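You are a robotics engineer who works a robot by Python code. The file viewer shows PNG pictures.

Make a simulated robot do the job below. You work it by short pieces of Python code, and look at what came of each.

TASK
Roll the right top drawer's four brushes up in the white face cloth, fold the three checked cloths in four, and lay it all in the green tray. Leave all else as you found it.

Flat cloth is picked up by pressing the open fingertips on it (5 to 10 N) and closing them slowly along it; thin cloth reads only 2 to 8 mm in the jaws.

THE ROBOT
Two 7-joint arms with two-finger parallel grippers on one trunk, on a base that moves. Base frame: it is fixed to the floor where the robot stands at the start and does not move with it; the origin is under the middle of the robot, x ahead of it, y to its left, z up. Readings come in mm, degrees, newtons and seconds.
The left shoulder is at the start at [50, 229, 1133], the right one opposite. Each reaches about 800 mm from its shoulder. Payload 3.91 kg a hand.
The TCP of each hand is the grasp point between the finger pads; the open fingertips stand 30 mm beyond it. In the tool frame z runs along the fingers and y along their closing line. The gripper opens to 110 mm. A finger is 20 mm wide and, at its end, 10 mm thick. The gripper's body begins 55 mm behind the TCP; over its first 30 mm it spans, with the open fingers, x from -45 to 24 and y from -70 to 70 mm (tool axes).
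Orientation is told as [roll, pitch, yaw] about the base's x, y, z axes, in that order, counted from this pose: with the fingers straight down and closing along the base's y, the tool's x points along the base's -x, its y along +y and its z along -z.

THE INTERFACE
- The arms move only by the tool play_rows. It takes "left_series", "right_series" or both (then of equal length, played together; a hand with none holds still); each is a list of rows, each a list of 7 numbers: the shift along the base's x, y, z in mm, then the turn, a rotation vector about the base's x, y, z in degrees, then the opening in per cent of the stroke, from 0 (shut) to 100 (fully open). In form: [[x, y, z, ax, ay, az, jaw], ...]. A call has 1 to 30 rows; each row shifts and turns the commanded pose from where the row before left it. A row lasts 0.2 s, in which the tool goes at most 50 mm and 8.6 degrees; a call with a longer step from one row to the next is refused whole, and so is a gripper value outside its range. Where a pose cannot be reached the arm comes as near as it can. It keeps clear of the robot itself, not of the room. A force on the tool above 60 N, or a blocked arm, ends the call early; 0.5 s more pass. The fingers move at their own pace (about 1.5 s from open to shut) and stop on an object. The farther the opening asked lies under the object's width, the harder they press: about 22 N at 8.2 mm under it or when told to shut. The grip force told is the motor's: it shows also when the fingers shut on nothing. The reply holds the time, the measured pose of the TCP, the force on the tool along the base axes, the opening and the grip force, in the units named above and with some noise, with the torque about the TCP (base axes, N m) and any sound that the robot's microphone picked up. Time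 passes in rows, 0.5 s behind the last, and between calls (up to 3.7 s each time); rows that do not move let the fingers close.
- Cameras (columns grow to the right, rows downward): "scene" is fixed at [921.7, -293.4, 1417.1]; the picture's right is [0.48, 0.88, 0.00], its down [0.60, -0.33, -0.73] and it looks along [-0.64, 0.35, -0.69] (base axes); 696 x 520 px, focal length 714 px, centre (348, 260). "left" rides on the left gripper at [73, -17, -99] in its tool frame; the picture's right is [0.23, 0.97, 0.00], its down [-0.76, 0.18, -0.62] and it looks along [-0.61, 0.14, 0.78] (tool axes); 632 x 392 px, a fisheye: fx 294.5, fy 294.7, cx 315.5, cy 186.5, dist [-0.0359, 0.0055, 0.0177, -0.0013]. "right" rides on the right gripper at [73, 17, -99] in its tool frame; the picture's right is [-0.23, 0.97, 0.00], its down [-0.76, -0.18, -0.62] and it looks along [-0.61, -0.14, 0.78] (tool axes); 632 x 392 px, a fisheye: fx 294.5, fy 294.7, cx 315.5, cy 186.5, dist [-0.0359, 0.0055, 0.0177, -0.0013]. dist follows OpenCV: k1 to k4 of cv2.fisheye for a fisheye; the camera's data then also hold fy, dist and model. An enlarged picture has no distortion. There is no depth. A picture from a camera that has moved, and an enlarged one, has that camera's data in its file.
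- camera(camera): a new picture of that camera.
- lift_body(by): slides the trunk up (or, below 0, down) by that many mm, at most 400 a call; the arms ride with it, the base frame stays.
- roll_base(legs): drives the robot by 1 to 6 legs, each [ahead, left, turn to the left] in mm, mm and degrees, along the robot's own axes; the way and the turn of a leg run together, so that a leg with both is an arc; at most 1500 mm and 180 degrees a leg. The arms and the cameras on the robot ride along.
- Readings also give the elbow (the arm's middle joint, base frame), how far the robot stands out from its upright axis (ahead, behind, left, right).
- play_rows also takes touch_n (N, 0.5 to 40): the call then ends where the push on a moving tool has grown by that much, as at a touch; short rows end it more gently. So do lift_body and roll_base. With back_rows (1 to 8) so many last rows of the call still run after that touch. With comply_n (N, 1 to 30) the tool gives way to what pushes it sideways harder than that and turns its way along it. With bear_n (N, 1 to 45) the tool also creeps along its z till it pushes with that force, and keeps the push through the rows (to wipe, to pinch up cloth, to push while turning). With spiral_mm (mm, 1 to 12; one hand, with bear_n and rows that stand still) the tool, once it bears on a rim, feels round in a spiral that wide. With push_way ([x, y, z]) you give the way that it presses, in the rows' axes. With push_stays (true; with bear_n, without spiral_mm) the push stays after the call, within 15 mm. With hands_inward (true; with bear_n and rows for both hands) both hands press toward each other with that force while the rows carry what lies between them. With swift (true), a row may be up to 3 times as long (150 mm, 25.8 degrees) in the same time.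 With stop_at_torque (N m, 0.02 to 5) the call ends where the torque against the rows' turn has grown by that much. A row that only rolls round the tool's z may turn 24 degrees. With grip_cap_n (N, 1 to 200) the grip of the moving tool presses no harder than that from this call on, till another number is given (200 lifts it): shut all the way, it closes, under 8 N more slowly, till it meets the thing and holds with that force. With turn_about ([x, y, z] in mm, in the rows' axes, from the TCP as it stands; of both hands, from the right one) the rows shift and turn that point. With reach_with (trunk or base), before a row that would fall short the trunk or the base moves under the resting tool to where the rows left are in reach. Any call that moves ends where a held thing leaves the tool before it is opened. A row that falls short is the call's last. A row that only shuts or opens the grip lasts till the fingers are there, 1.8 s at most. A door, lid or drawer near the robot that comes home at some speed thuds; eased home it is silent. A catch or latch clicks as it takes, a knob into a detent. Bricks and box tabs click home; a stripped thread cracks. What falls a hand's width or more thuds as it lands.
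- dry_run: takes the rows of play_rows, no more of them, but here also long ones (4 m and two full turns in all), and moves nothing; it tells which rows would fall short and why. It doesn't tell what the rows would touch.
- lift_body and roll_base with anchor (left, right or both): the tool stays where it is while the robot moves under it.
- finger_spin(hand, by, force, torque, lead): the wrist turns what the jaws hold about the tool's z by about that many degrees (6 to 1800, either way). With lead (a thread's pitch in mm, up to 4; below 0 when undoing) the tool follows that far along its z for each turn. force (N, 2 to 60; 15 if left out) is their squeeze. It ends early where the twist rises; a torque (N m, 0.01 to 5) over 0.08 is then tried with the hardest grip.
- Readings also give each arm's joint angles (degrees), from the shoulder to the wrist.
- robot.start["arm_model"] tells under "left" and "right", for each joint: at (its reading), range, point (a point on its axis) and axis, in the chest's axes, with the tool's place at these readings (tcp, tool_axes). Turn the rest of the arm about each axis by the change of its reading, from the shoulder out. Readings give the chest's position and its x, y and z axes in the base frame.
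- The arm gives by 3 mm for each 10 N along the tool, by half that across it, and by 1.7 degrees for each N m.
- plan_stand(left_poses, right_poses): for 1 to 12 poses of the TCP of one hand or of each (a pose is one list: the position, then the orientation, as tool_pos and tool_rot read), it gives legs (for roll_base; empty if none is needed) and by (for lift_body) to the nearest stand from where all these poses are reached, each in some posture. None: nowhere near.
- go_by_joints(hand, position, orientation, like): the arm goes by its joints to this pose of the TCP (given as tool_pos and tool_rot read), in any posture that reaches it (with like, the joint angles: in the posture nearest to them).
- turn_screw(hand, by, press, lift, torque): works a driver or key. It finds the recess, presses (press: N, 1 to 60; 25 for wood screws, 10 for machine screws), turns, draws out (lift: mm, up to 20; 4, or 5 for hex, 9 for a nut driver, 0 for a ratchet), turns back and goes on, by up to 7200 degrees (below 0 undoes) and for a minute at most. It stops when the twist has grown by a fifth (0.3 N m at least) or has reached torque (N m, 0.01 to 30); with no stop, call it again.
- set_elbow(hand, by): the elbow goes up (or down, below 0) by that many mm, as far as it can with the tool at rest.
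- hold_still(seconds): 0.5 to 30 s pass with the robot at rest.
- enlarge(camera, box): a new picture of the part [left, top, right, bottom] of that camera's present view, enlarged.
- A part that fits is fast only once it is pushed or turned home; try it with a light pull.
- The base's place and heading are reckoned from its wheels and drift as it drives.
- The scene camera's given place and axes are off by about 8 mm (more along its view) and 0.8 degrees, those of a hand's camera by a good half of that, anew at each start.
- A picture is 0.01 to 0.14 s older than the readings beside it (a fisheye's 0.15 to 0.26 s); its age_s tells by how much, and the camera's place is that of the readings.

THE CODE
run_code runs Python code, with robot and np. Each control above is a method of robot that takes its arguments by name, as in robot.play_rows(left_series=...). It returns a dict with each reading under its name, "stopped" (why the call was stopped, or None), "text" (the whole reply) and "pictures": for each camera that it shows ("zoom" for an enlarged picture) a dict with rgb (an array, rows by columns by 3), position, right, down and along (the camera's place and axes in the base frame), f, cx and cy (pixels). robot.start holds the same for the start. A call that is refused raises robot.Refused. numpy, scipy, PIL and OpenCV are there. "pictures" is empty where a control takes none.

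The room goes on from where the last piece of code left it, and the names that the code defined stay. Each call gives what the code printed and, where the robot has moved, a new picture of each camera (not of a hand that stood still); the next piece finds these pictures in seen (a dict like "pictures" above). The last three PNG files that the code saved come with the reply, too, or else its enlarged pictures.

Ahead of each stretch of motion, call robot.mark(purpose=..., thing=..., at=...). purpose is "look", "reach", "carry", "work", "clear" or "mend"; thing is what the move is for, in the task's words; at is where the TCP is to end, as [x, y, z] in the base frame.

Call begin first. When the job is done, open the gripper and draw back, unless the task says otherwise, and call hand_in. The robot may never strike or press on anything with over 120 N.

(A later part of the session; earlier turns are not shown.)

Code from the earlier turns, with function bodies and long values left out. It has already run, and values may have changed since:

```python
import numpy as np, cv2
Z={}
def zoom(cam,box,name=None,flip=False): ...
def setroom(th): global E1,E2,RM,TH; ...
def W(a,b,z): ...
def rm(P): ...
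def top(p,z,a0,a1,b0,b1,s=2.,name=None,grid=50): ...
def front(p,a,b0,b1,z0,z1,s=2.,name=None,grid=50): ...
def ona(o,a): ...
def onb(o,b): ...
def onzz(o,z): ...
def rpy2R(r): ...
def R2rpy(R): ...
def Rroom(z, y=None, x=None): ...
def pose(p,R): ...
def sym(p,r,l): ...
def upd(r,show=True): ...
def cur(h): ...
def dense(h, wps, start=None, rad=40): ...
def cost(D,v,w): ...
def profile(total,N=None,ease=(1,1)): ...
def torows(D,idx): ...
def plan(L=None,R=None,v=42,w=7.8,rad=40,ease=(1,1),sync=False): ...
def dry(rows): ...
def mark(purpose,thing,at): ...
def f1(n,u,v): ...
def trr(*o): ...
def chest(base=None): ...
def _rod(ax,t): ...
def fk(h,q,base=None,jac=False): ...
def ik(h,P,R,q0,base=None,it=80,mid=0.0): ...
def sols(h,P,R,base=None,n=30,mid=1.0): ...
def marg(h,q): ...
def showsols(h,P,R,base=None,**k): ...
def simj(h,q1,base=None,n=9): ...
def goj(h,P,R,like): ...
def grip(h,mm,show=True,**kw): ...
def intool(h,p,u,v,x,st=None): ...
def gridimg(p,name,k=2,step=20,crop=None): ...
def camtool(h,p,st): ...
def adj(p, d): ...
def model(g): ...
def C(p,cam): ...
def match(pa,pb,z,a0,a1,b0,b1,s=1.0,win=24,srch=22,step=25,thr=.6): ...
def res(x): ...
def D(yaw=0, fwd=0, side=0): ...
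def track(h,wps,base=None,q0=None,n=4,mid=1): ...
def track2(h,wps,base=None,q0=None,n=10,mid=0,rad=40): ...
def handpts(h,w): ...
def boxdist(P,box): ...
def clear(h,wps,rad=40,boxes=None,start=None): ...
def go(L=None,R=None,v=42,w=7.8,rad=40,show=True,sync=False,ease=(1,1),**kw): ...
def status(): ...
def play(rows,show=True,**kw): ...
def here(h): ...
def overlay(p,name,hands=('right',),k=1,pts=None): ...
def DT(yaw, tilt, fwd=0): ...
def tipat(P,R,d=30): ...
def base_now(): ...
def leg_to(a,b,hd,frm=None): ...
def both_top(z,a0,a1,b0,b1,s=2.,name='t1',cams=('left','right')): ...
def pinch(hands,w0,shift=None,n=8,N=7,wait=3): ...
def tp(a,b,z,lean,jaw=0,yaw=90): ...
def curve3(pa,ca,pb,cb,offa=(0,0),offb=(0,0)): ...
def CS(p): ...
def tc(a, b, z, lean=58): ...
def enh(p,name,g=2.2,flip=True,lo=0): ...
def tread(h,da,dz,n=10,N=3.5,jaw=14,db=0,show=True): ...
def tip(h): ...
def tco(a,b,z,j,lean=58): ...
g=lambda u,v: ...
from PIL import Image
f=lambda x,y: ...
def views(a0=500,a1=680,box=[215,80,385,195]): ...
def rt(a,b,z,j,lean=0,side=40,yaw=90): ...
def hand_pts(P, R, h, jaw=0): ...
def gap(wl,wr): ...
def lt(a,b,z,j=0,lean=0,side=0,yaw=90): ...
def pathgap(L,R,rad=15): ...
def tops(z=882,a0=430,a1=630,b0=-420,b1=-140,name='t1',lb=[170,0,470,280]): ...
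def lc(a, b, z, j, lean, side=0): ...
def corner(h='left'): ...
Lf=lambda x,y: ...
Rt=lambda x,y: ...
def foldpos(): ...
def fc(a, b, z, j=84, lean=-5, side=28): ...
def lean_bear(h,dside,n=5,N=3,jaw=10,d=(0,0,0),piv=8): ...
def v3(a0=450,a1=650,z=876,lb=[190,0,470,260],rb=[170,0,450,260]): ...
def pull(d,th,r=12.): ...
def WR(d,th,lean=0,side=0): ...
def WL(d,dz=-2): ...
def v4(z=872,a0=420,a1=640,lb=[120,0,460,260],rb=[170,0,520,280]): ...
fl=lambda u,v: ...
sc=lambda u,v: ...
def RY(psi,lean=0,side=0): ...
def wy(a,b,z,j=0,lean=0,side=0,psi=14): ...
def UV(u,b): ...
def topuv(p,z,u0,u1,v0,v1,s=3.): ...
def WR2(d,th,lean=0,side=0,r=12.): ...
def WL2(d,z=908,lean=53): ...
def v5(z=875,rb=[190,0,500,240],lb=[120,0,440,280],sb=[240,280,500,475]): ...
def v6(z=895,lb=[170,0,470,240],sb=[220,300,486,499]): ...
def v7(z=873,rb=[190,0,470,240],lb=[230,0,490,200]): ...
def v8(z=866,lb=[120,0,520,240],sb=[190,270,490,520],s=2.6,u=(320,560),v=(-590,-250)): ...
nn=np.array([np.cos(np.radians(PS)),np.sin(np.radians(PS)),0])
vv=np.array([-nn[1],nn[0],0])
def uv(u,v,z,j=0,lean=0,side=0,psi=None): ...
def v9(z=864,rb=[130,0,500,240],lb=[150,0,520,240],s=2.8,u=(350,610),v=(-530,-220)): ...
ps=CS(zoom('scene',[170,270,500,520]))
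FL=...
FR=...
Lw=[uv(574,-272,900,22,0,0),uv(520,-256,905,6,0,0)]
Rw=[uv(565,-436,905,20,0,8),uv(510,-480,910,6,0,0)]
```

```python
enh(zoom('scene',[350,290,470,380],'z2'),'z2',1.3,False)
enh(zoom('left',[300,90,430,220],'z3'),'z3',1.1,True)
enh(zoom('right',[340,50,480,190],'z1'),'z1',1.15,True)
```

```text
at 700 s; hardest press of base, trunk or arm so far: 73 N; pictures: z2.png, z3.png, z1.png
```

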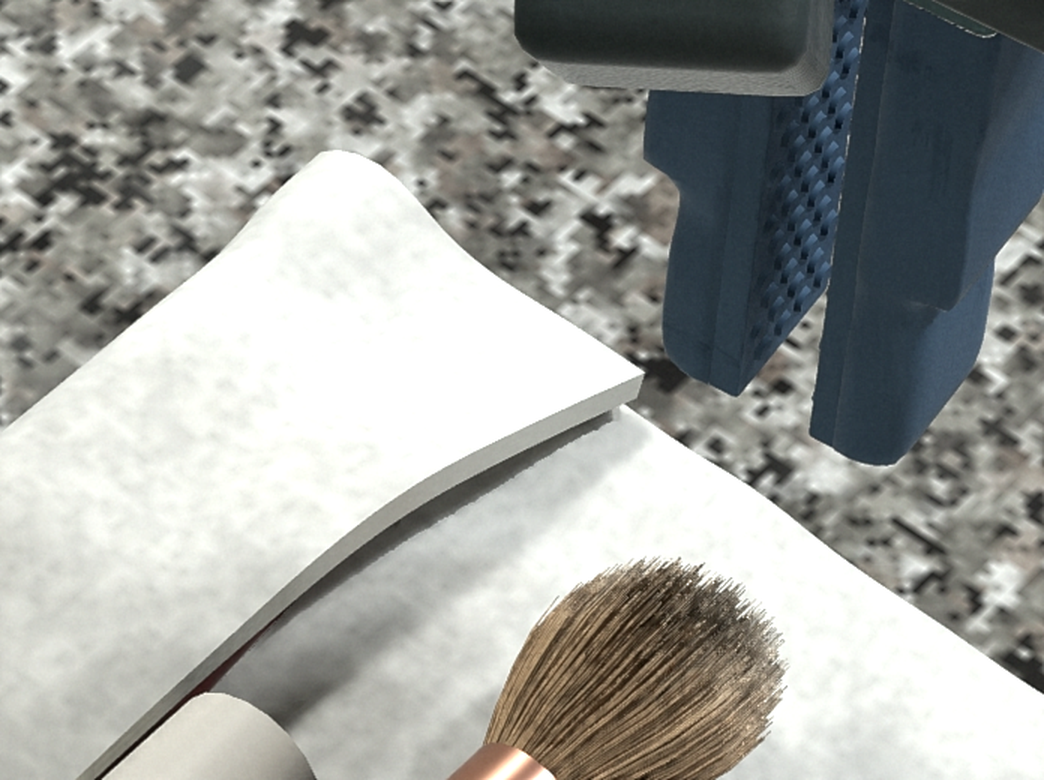

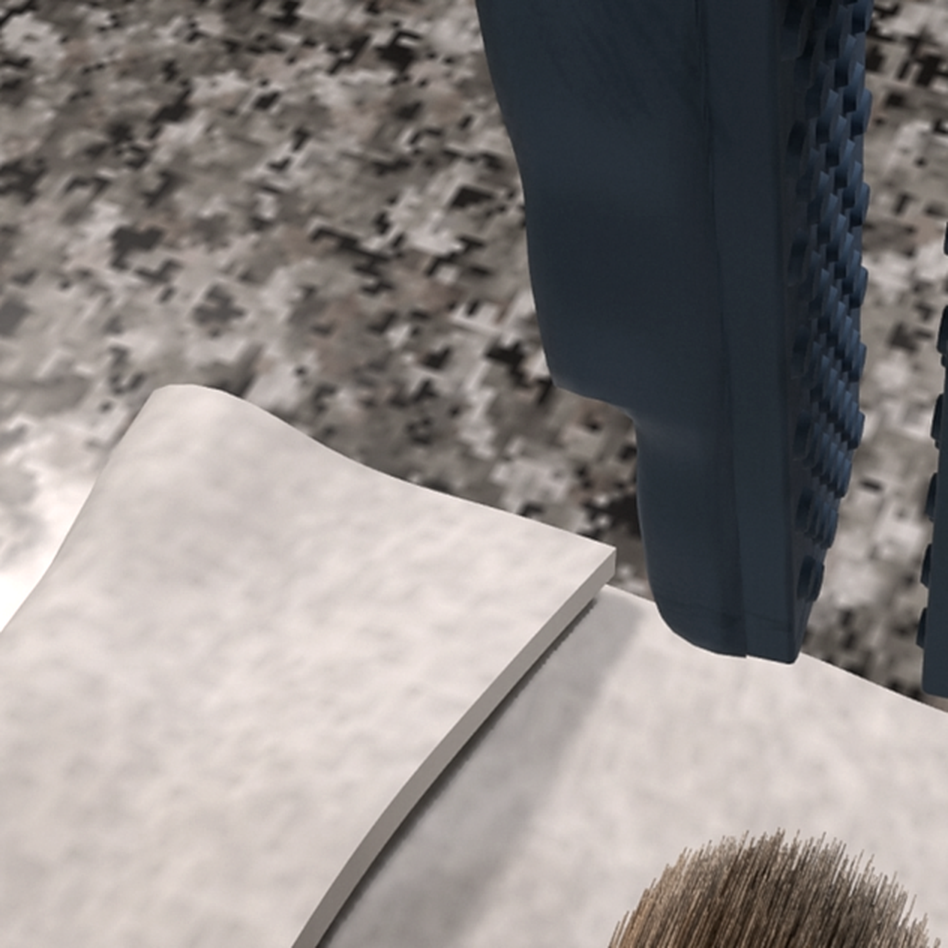

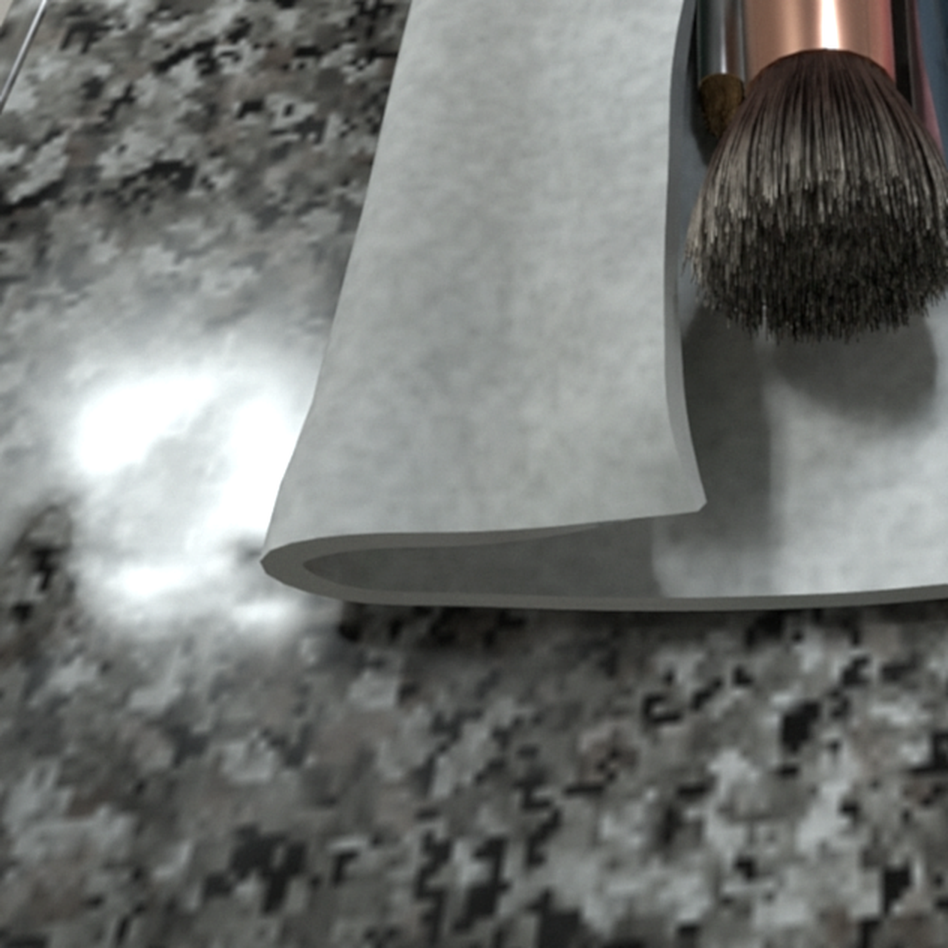

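```python
def U(p): p=np.array(p); return np.array([p@nn,p@vv,p[2]]).round(1)
ps=CS(Z['z2']); pl=C(Z['z3'],'left'); pr=C(Z['z1'],'right')
print(Z['z2']['rgb'].shape,Z['z3']['rgb'].shape)
X,e=trr((ps,*sc(644,374)),(pl,*fl(616,548))); print('corner',U(X),e)
X,e=trr((ps,*sc(678,560)),(pl,*fl(780,835))); print('pink tip',U(X),e)
X,e=trr((ps,*sc(338,150)),(pl,*fl(178,384))); print('loop',U(X),e)
for z in (866,872,878,884): print(z,'R corner',U(onzz((pr,*fl(705,505)),z)),'L corner',U(onzz((pl,*fl(616,548)),z)),'white tip',U(onzz((pr,*fl(830,340)),z)),'bottom edge',U(onzz((pr,*fl(700,596)),z)))
enh(zoom('scene',[190,400,330,505],'z2'),'z2',1.1,False)
```

```text
(520, 696, 3) (632, 632, 3)
corner [ 484.  -225.7  843. ] [0.4, 0.4]
pink tip [ 509.5 -260.5  861. ] [1.3, 1.3]
loop [ 438.5 -226.1  857.4] [1.8, 1.8]
866 R corner [ 460.6 -471.   866. ] L corner [ 489.5 -238.1  866. ] white tip [ 477.5 -452.6  866. ] bottom edge [ 459.2 -481.8  866. ]
872 R corner [ 461.5 -473.7  872. ] L corner [ 491.  -241.3  872. ] white tip [ 477.9 -455.9  872. ] bottom edge [ 460.3 -484.   872. ]
878 R corner [ 462.4 -476.4  878. ] L corner [ 492.5 -244.4  878. ] white tip [ 478.2 -459.3  878. ] bottom edge [ 461.2 -486.4  878. ]
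884 R corner [ 463.3 -479.1  884. ] L corner [ 494.  -247.5  884. ] white tip [ 478.5 -462.5  884. ] bottom edge [ 462.2 -488.7  884. ]
at 700 s; hardest press of base, trunk or arm so far: 73 N; pictures: z2.png
```

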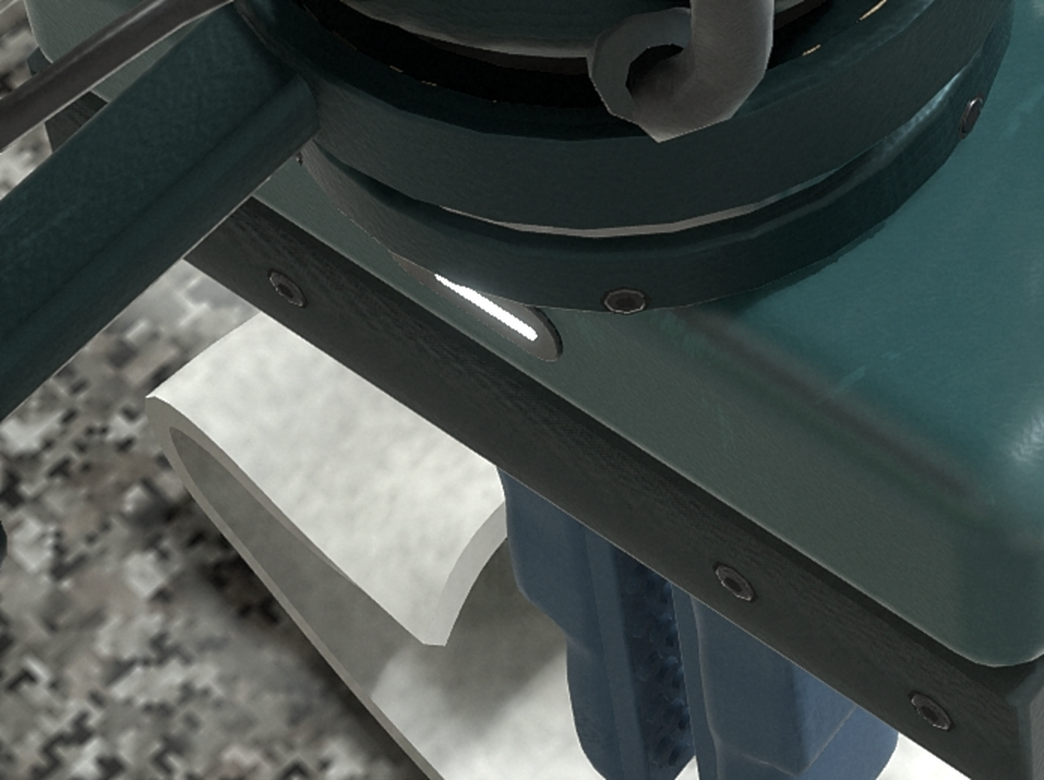

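```python
def sw(u0,v0,z0): 
    return [uv(u0+10,v0,z0+22,70,0,0,3),uv(u0,v0,z0+8,70,0,0,3),uv(u0,v0,z0,70,0,0,3)],[uv(u0-12,v0,z0+1,70,0,0,3),uv(u0-30,v0+1,z0+7,70,0,0,3),uv(u0-52,v0+2,z0+14,70,0,0,3),uv(u0-80,v0+4,z0+14,70,0,0,3),uv(u0-84,v0+4,z0+38,70,0,0,3)]
L1,L2=sw(462,-246,864.5); R1,R2=sw(433,-476,867)
mark('mend','white face cloth',L2[-1][0])
go(L=[uv(485,-248,903,70,0,0,3)]+L1,R=[uv(460,-478,905,70,0,0,3)]+R1,v=16,rad=6,sync=True)
v9(z=868,u=(380,560),s=3)
```

```text
t=701.7
 left: [ 490.1 -183.4  894.4] z[-0. -0. -1.] y[-1.   -0.05  0.  ] F[-1.1  0.1  0.4] w=70.4 g=0.0 q=[100, 18, -124, 99, -84, 58, -11] elb=[ 413.   61. 1243.]
 right: [ 491.5 -415.7  897.6] z[ 0.01 -0.   -1.  ] y[-1.   -0.05 -0.01] F[ 0.1 -0.4  0.1] w=70.6 g=0.0 q=[98, 38, -122, 106, 88, -62, -26] elb=[ 370. -653. 1227.]
 chest [  65. -248. 1204.] hd 0.1
left u,v,z 461.9 -245.8 864.4
right u,v,z 433.2 -476.4 867.6
at 702 s; hardest press of base, trunk or arm so far: 73 N; pictures: scene, right, left, z1.png, z3.png, t1.png
```

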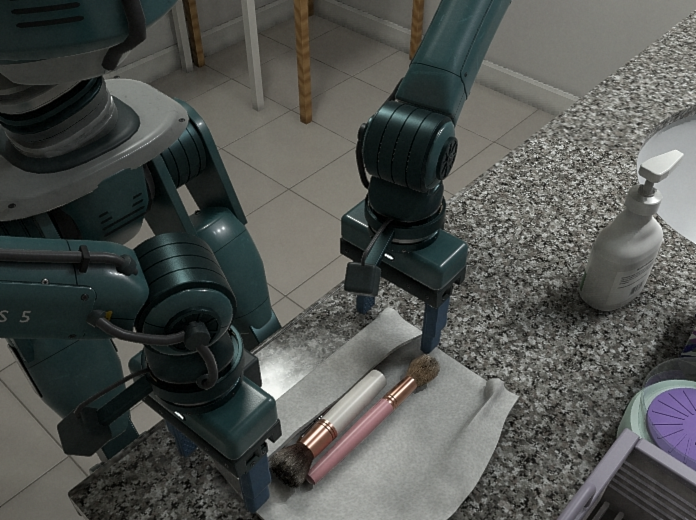

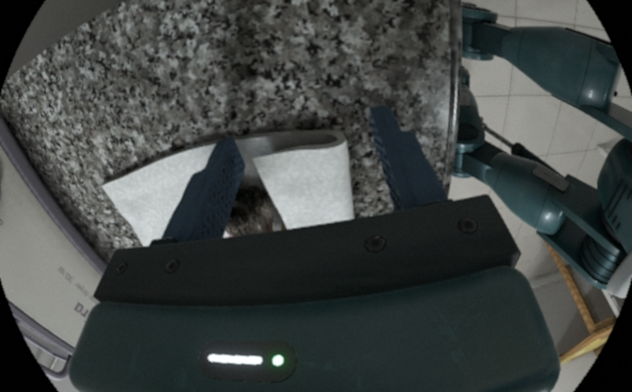

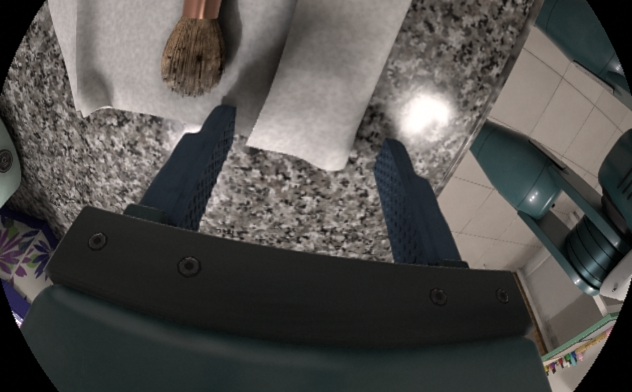

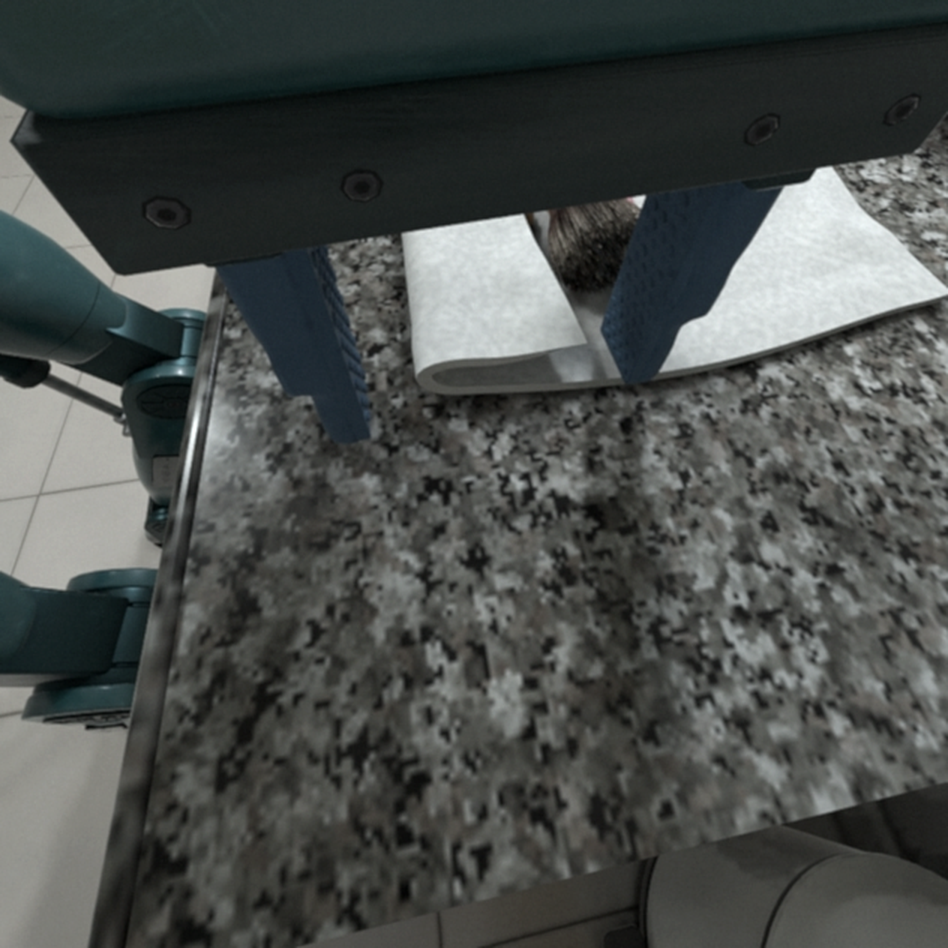

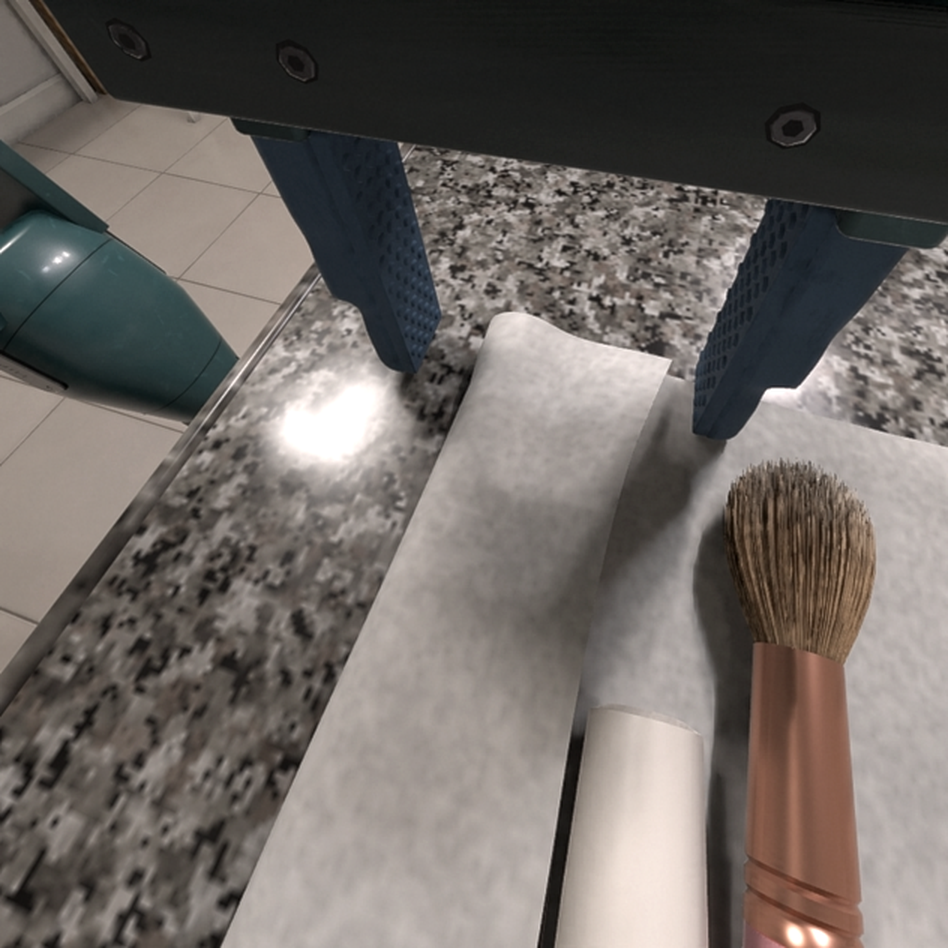

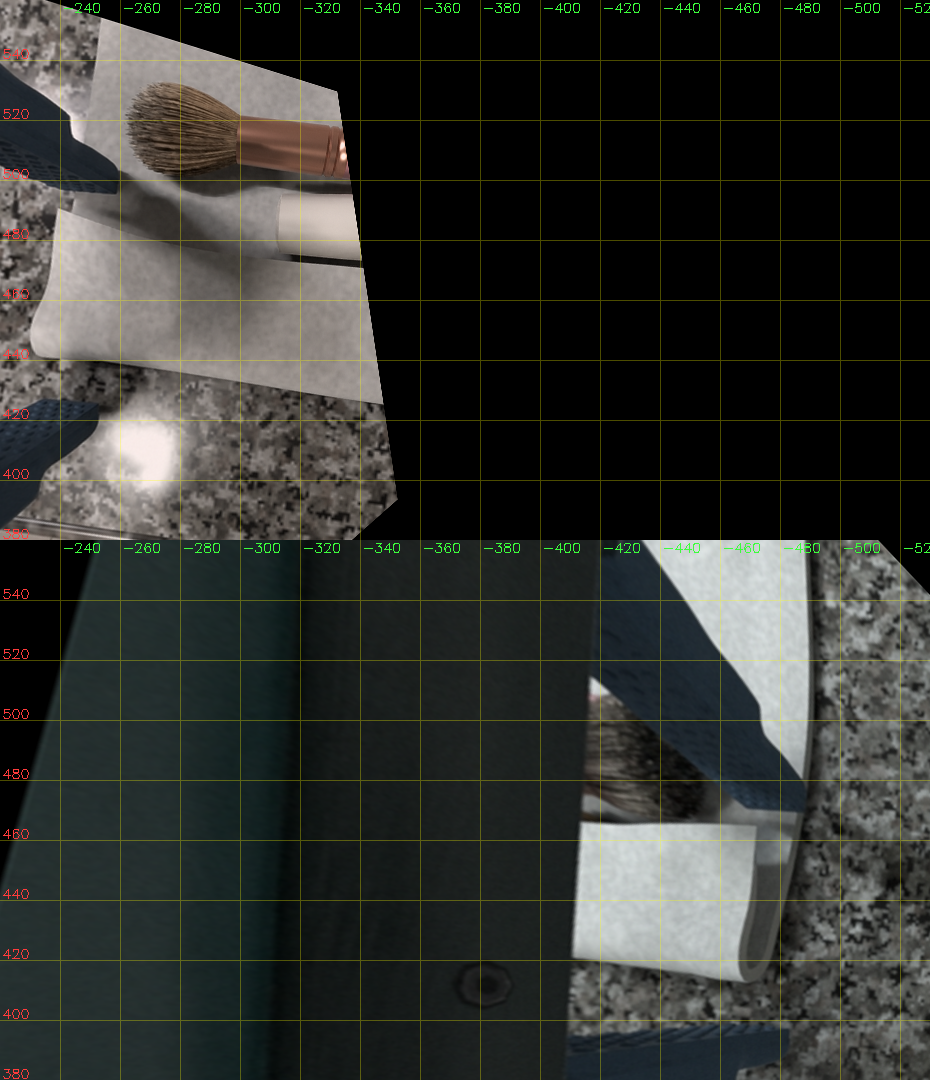

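```python
n=12; dirn=np.array([np.cos(np.radians(3)),np.sin(np.radians(3)),0])
dz=[0,0,0.5,1,1.5,2,2.5,2.5,2.5,2,1.5,0]
rows=[[*map(float,RM@(-dirn*38/n)+[0,0,dz[i]]),0,0,0,70*(1-(i+1)/n)/1.1] for i in range(n)]
mark('reach','white face cloth',here('left')-dirn*38+[0,0,16])
play({'left_series':rows[:8],'right_series':rows[:8]})
v9(z=880,u=(360,540),s=3)
```

```text
t=703.8
 left: [ 466.2 -184.5  904.6] z[-0. -0. -1.] y[-1.   -0.05  0.  ] F[-0.9  0.2  0.1] w=22.8 g=0.0 q=[102, 19, -124, 105, -86, 58, -5] elb=[ 409.   65. 1254.]
 right: [ 467.  -417.2  907.6] z[ 0.01 -0.   -1.  ] y[-1.   -0.05 -0.01] F[ 0.2 -0.1  0.3] w=23.0 g=0.1 q=[100, 40, -123, 113, 86, -63, -21] elb=[ 363. -662. 1236.]
 chest [  65. -248. 1204.] hd 0.1
left u,v,z 438.0 -243.9 874.6
right u,v,z 408.6 -474.6 877.6
at 704 s; hardest press of base, trunk or arm so far: 73 N; pictures: scene, right, left, z1.png, z3.png, t1.png
```

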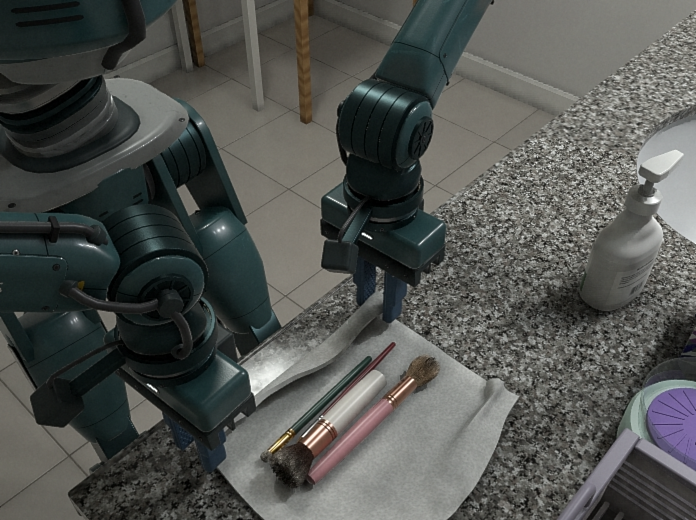

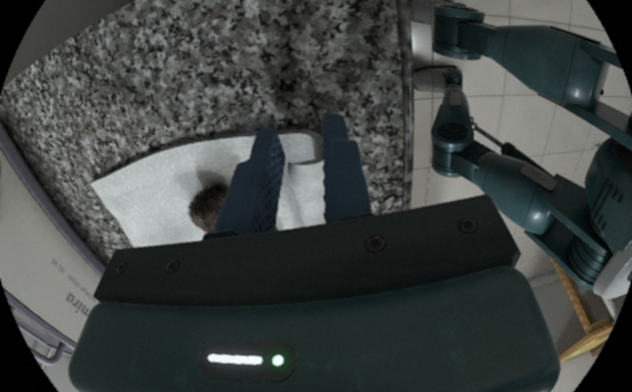

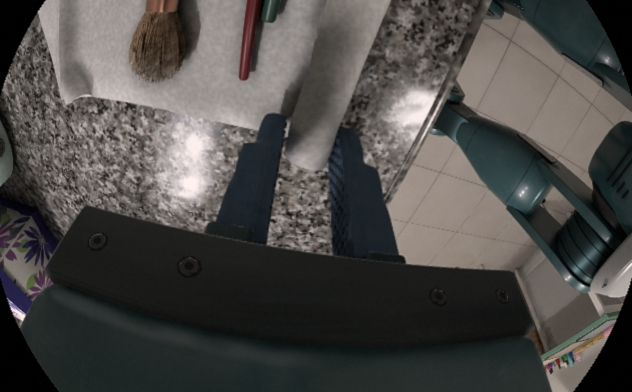

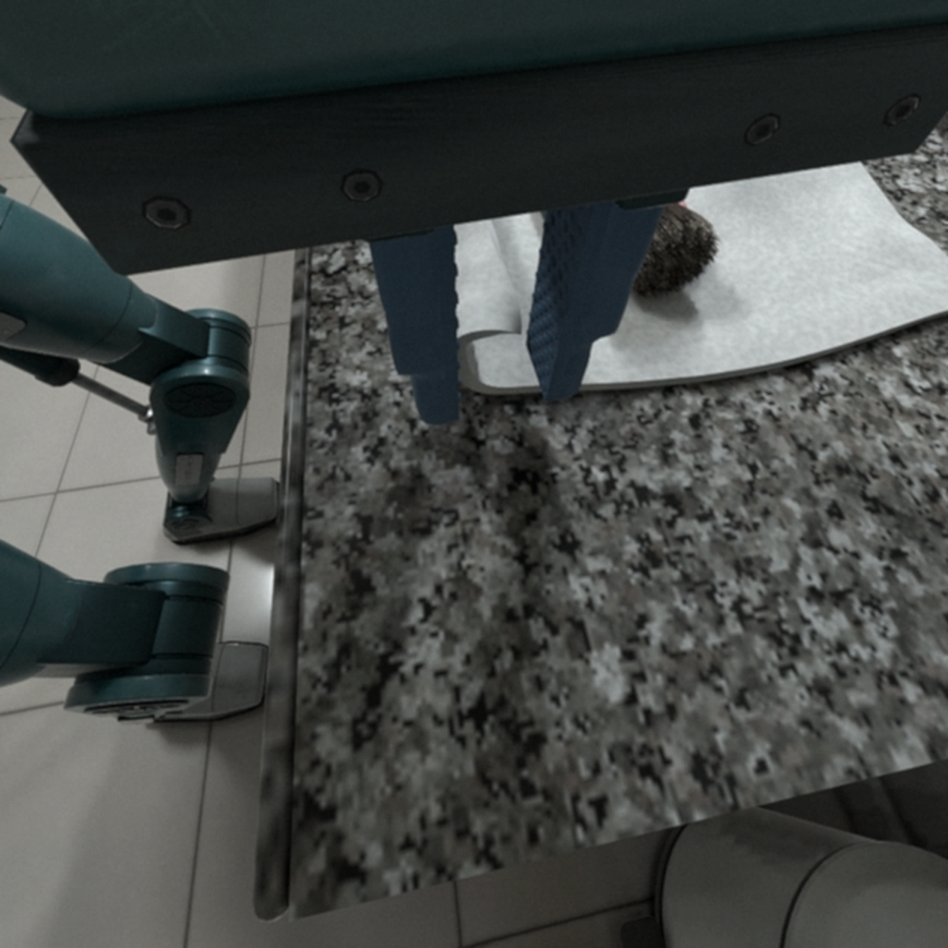

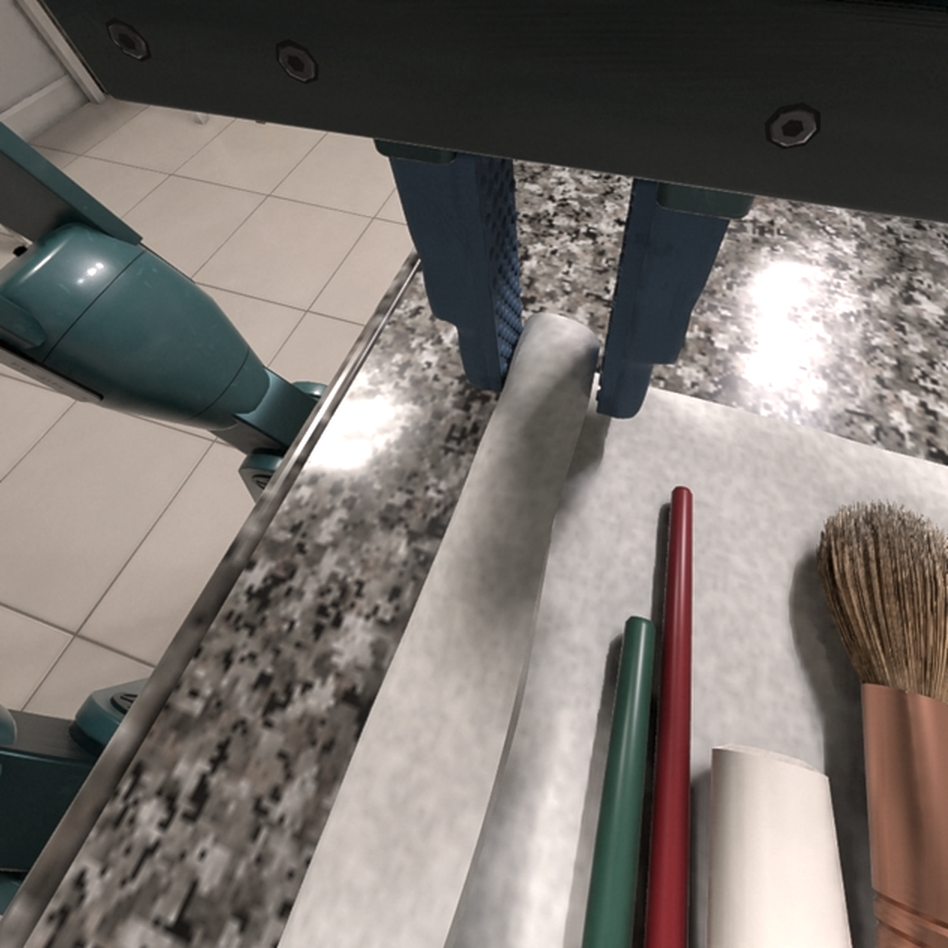

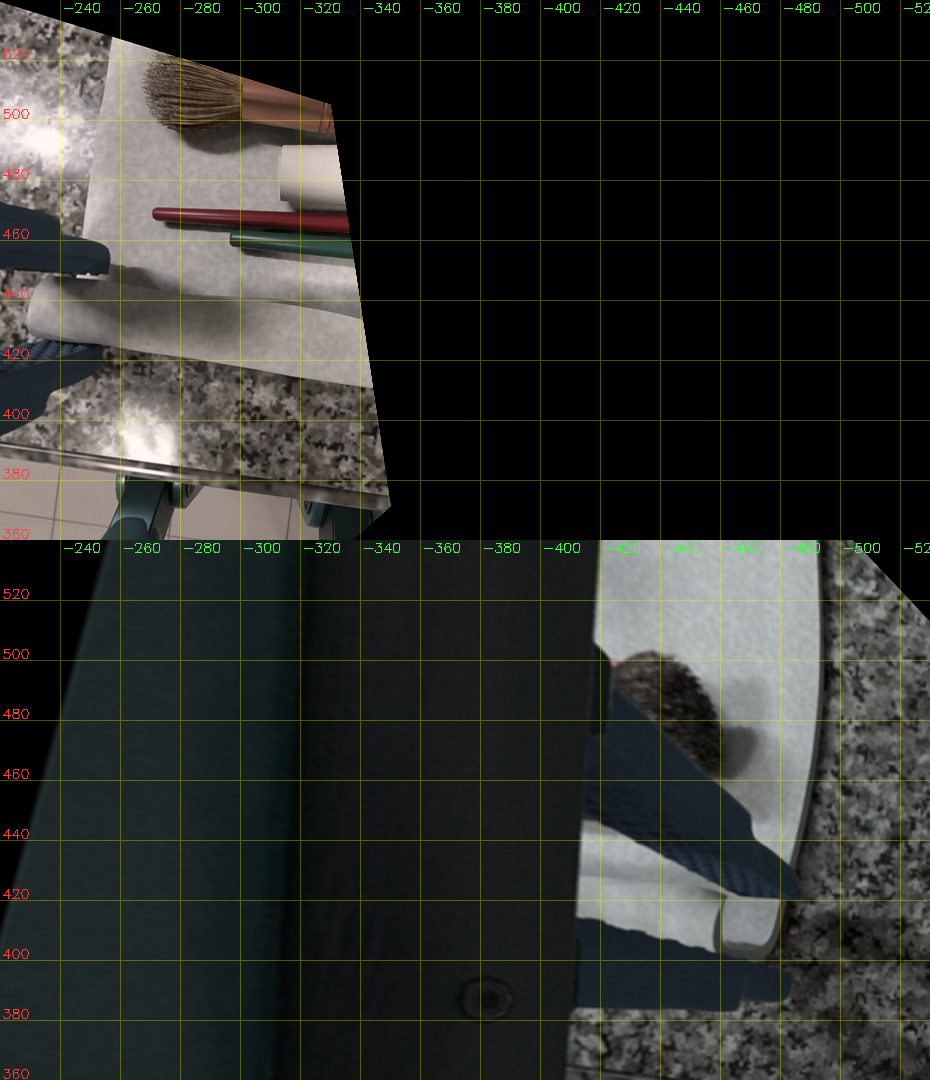

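```python
rows=[[*map(float,RM@(-dirn*16/4)+[0,0,1.5]),0,0,0,(23+(46-23)*(i+1)/4)/1.1] for i in range(4)]
play({'left_series':rows,'right_series':rows})
v9(z=880,u=(360,540),s=3)
```

```text
t=705.2
 left: [ 449.6 -185.1  910.9] z[ 0.   -0.01 -1.  ] y[-1.   -0.05 -0.  ] F[-0.8  0.1  0.2] w=46.2 g=0.1 q=[103, 19, -124, 109, -87, 58, -2] elb=[ 408.   68. 1260.]
 right: [ 451.  -418.1  913.3] z[ 0. -0. -1.] y[-1.   -0.06 -0.  ] F[ 0.5 -0.3  0.2] w=46.1 g=0.0 q=[101, 42, -123, 117, 85, -64, -19] elb=[ 357. -669. 1239.]
 chest [  65. -248. 1204.] hd 0.1
left u,v,z 421.7 -242.3 880.9
right u,v,z 392.7 -473.5 883.3
at 705 s; hardest press of base, trunk or arm so far: 73 N; pictures: scene, right, left, z1.png, z3.png, t1.png
```

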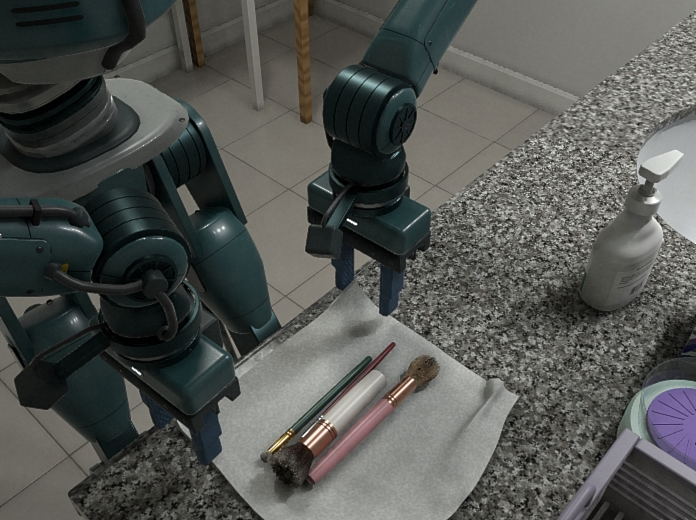

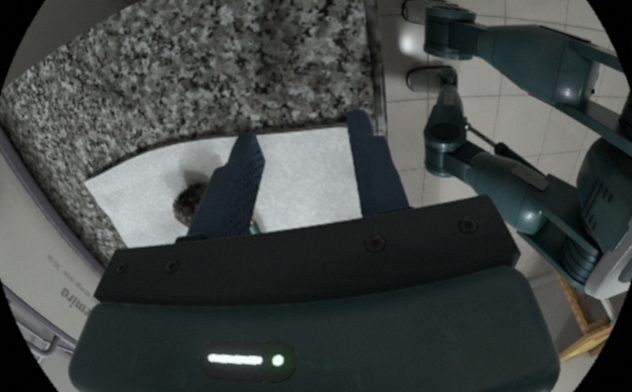

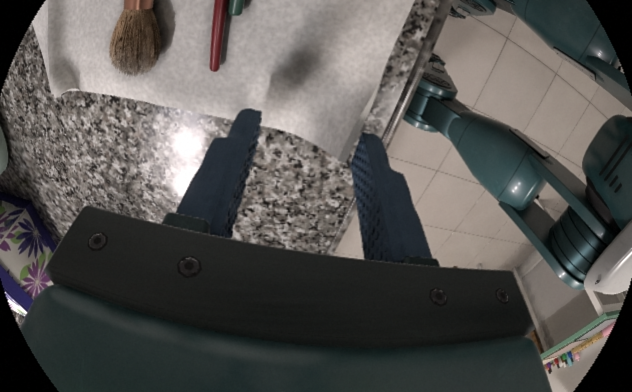

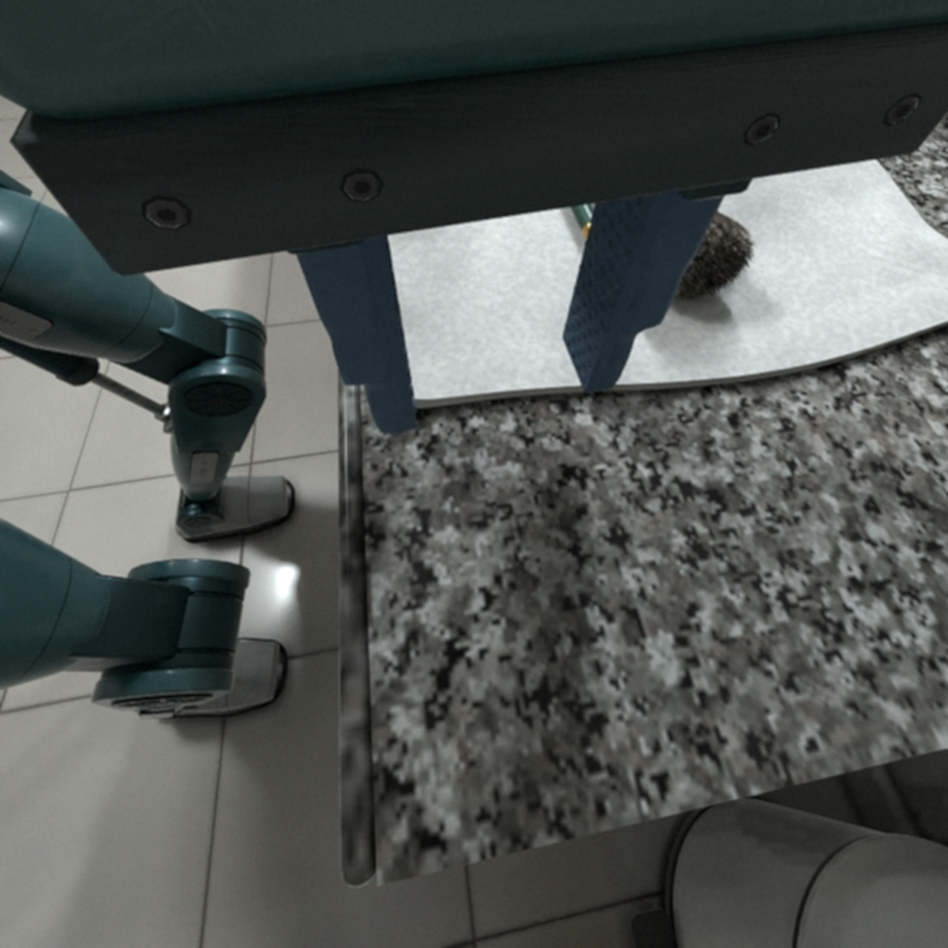

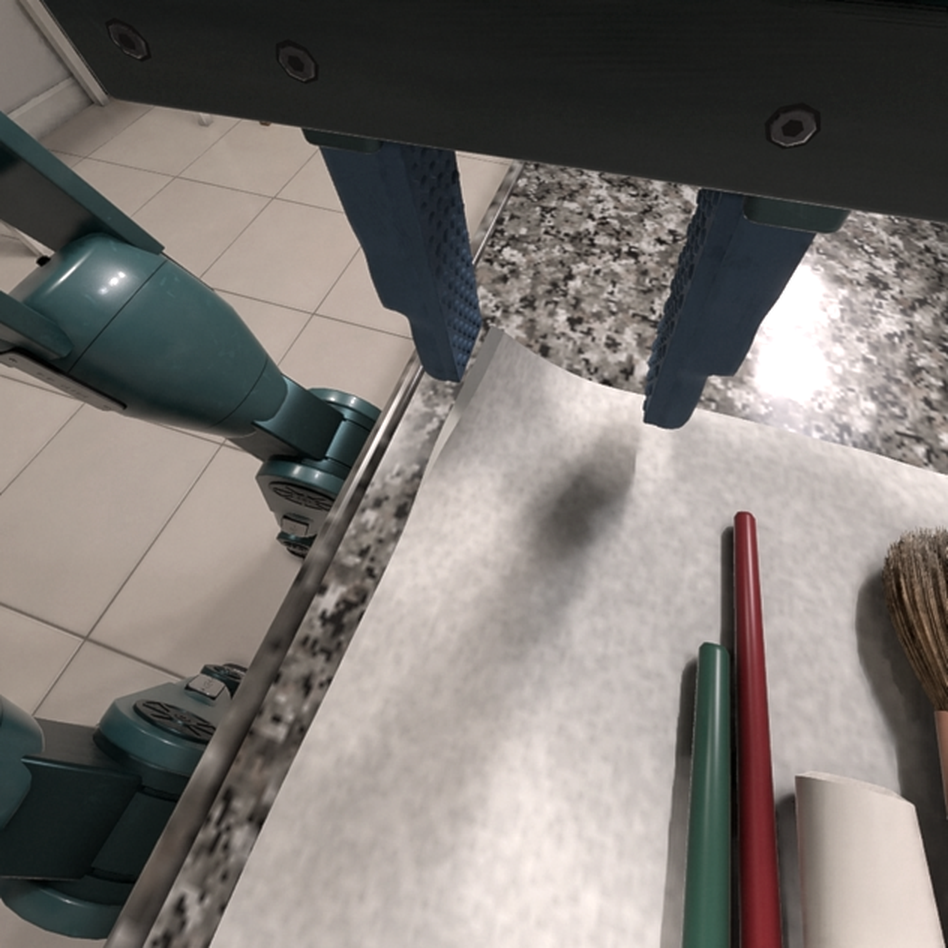

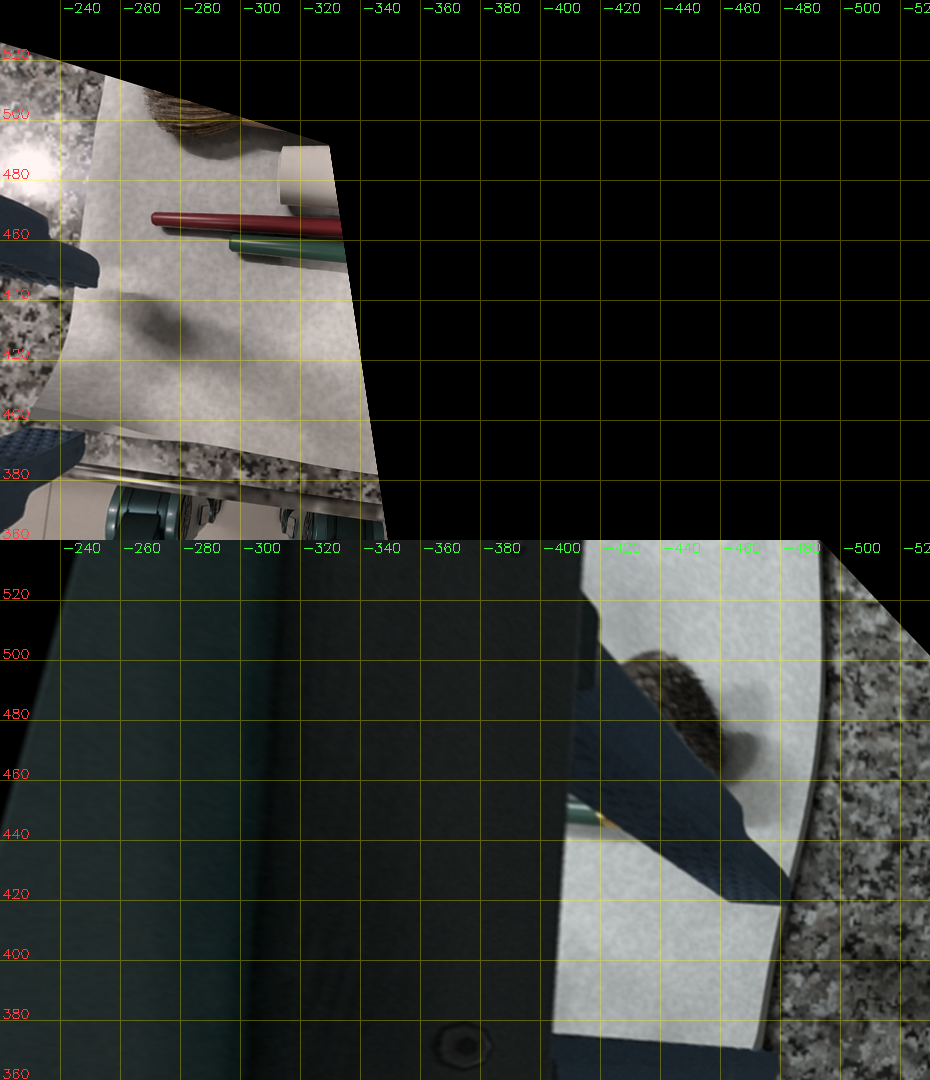

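```python
ps=CS(zoom('scene',[130,260,480,520]))
Image.fromarray(topuv(ps,863,330,620,-520,-210,3.2)).save('t1.png')
enh(zoom('scene',[310,250,430,340],'z2'),'z2',1.2,False)
enh(zoom('right',[280,80,420,220],'z1'),'z1',1.15,True)
```

```text
at 705 s; hardest press of base, trunk or arm so far: 73 N; pictures: t1.png, z2.png, z1.png
```

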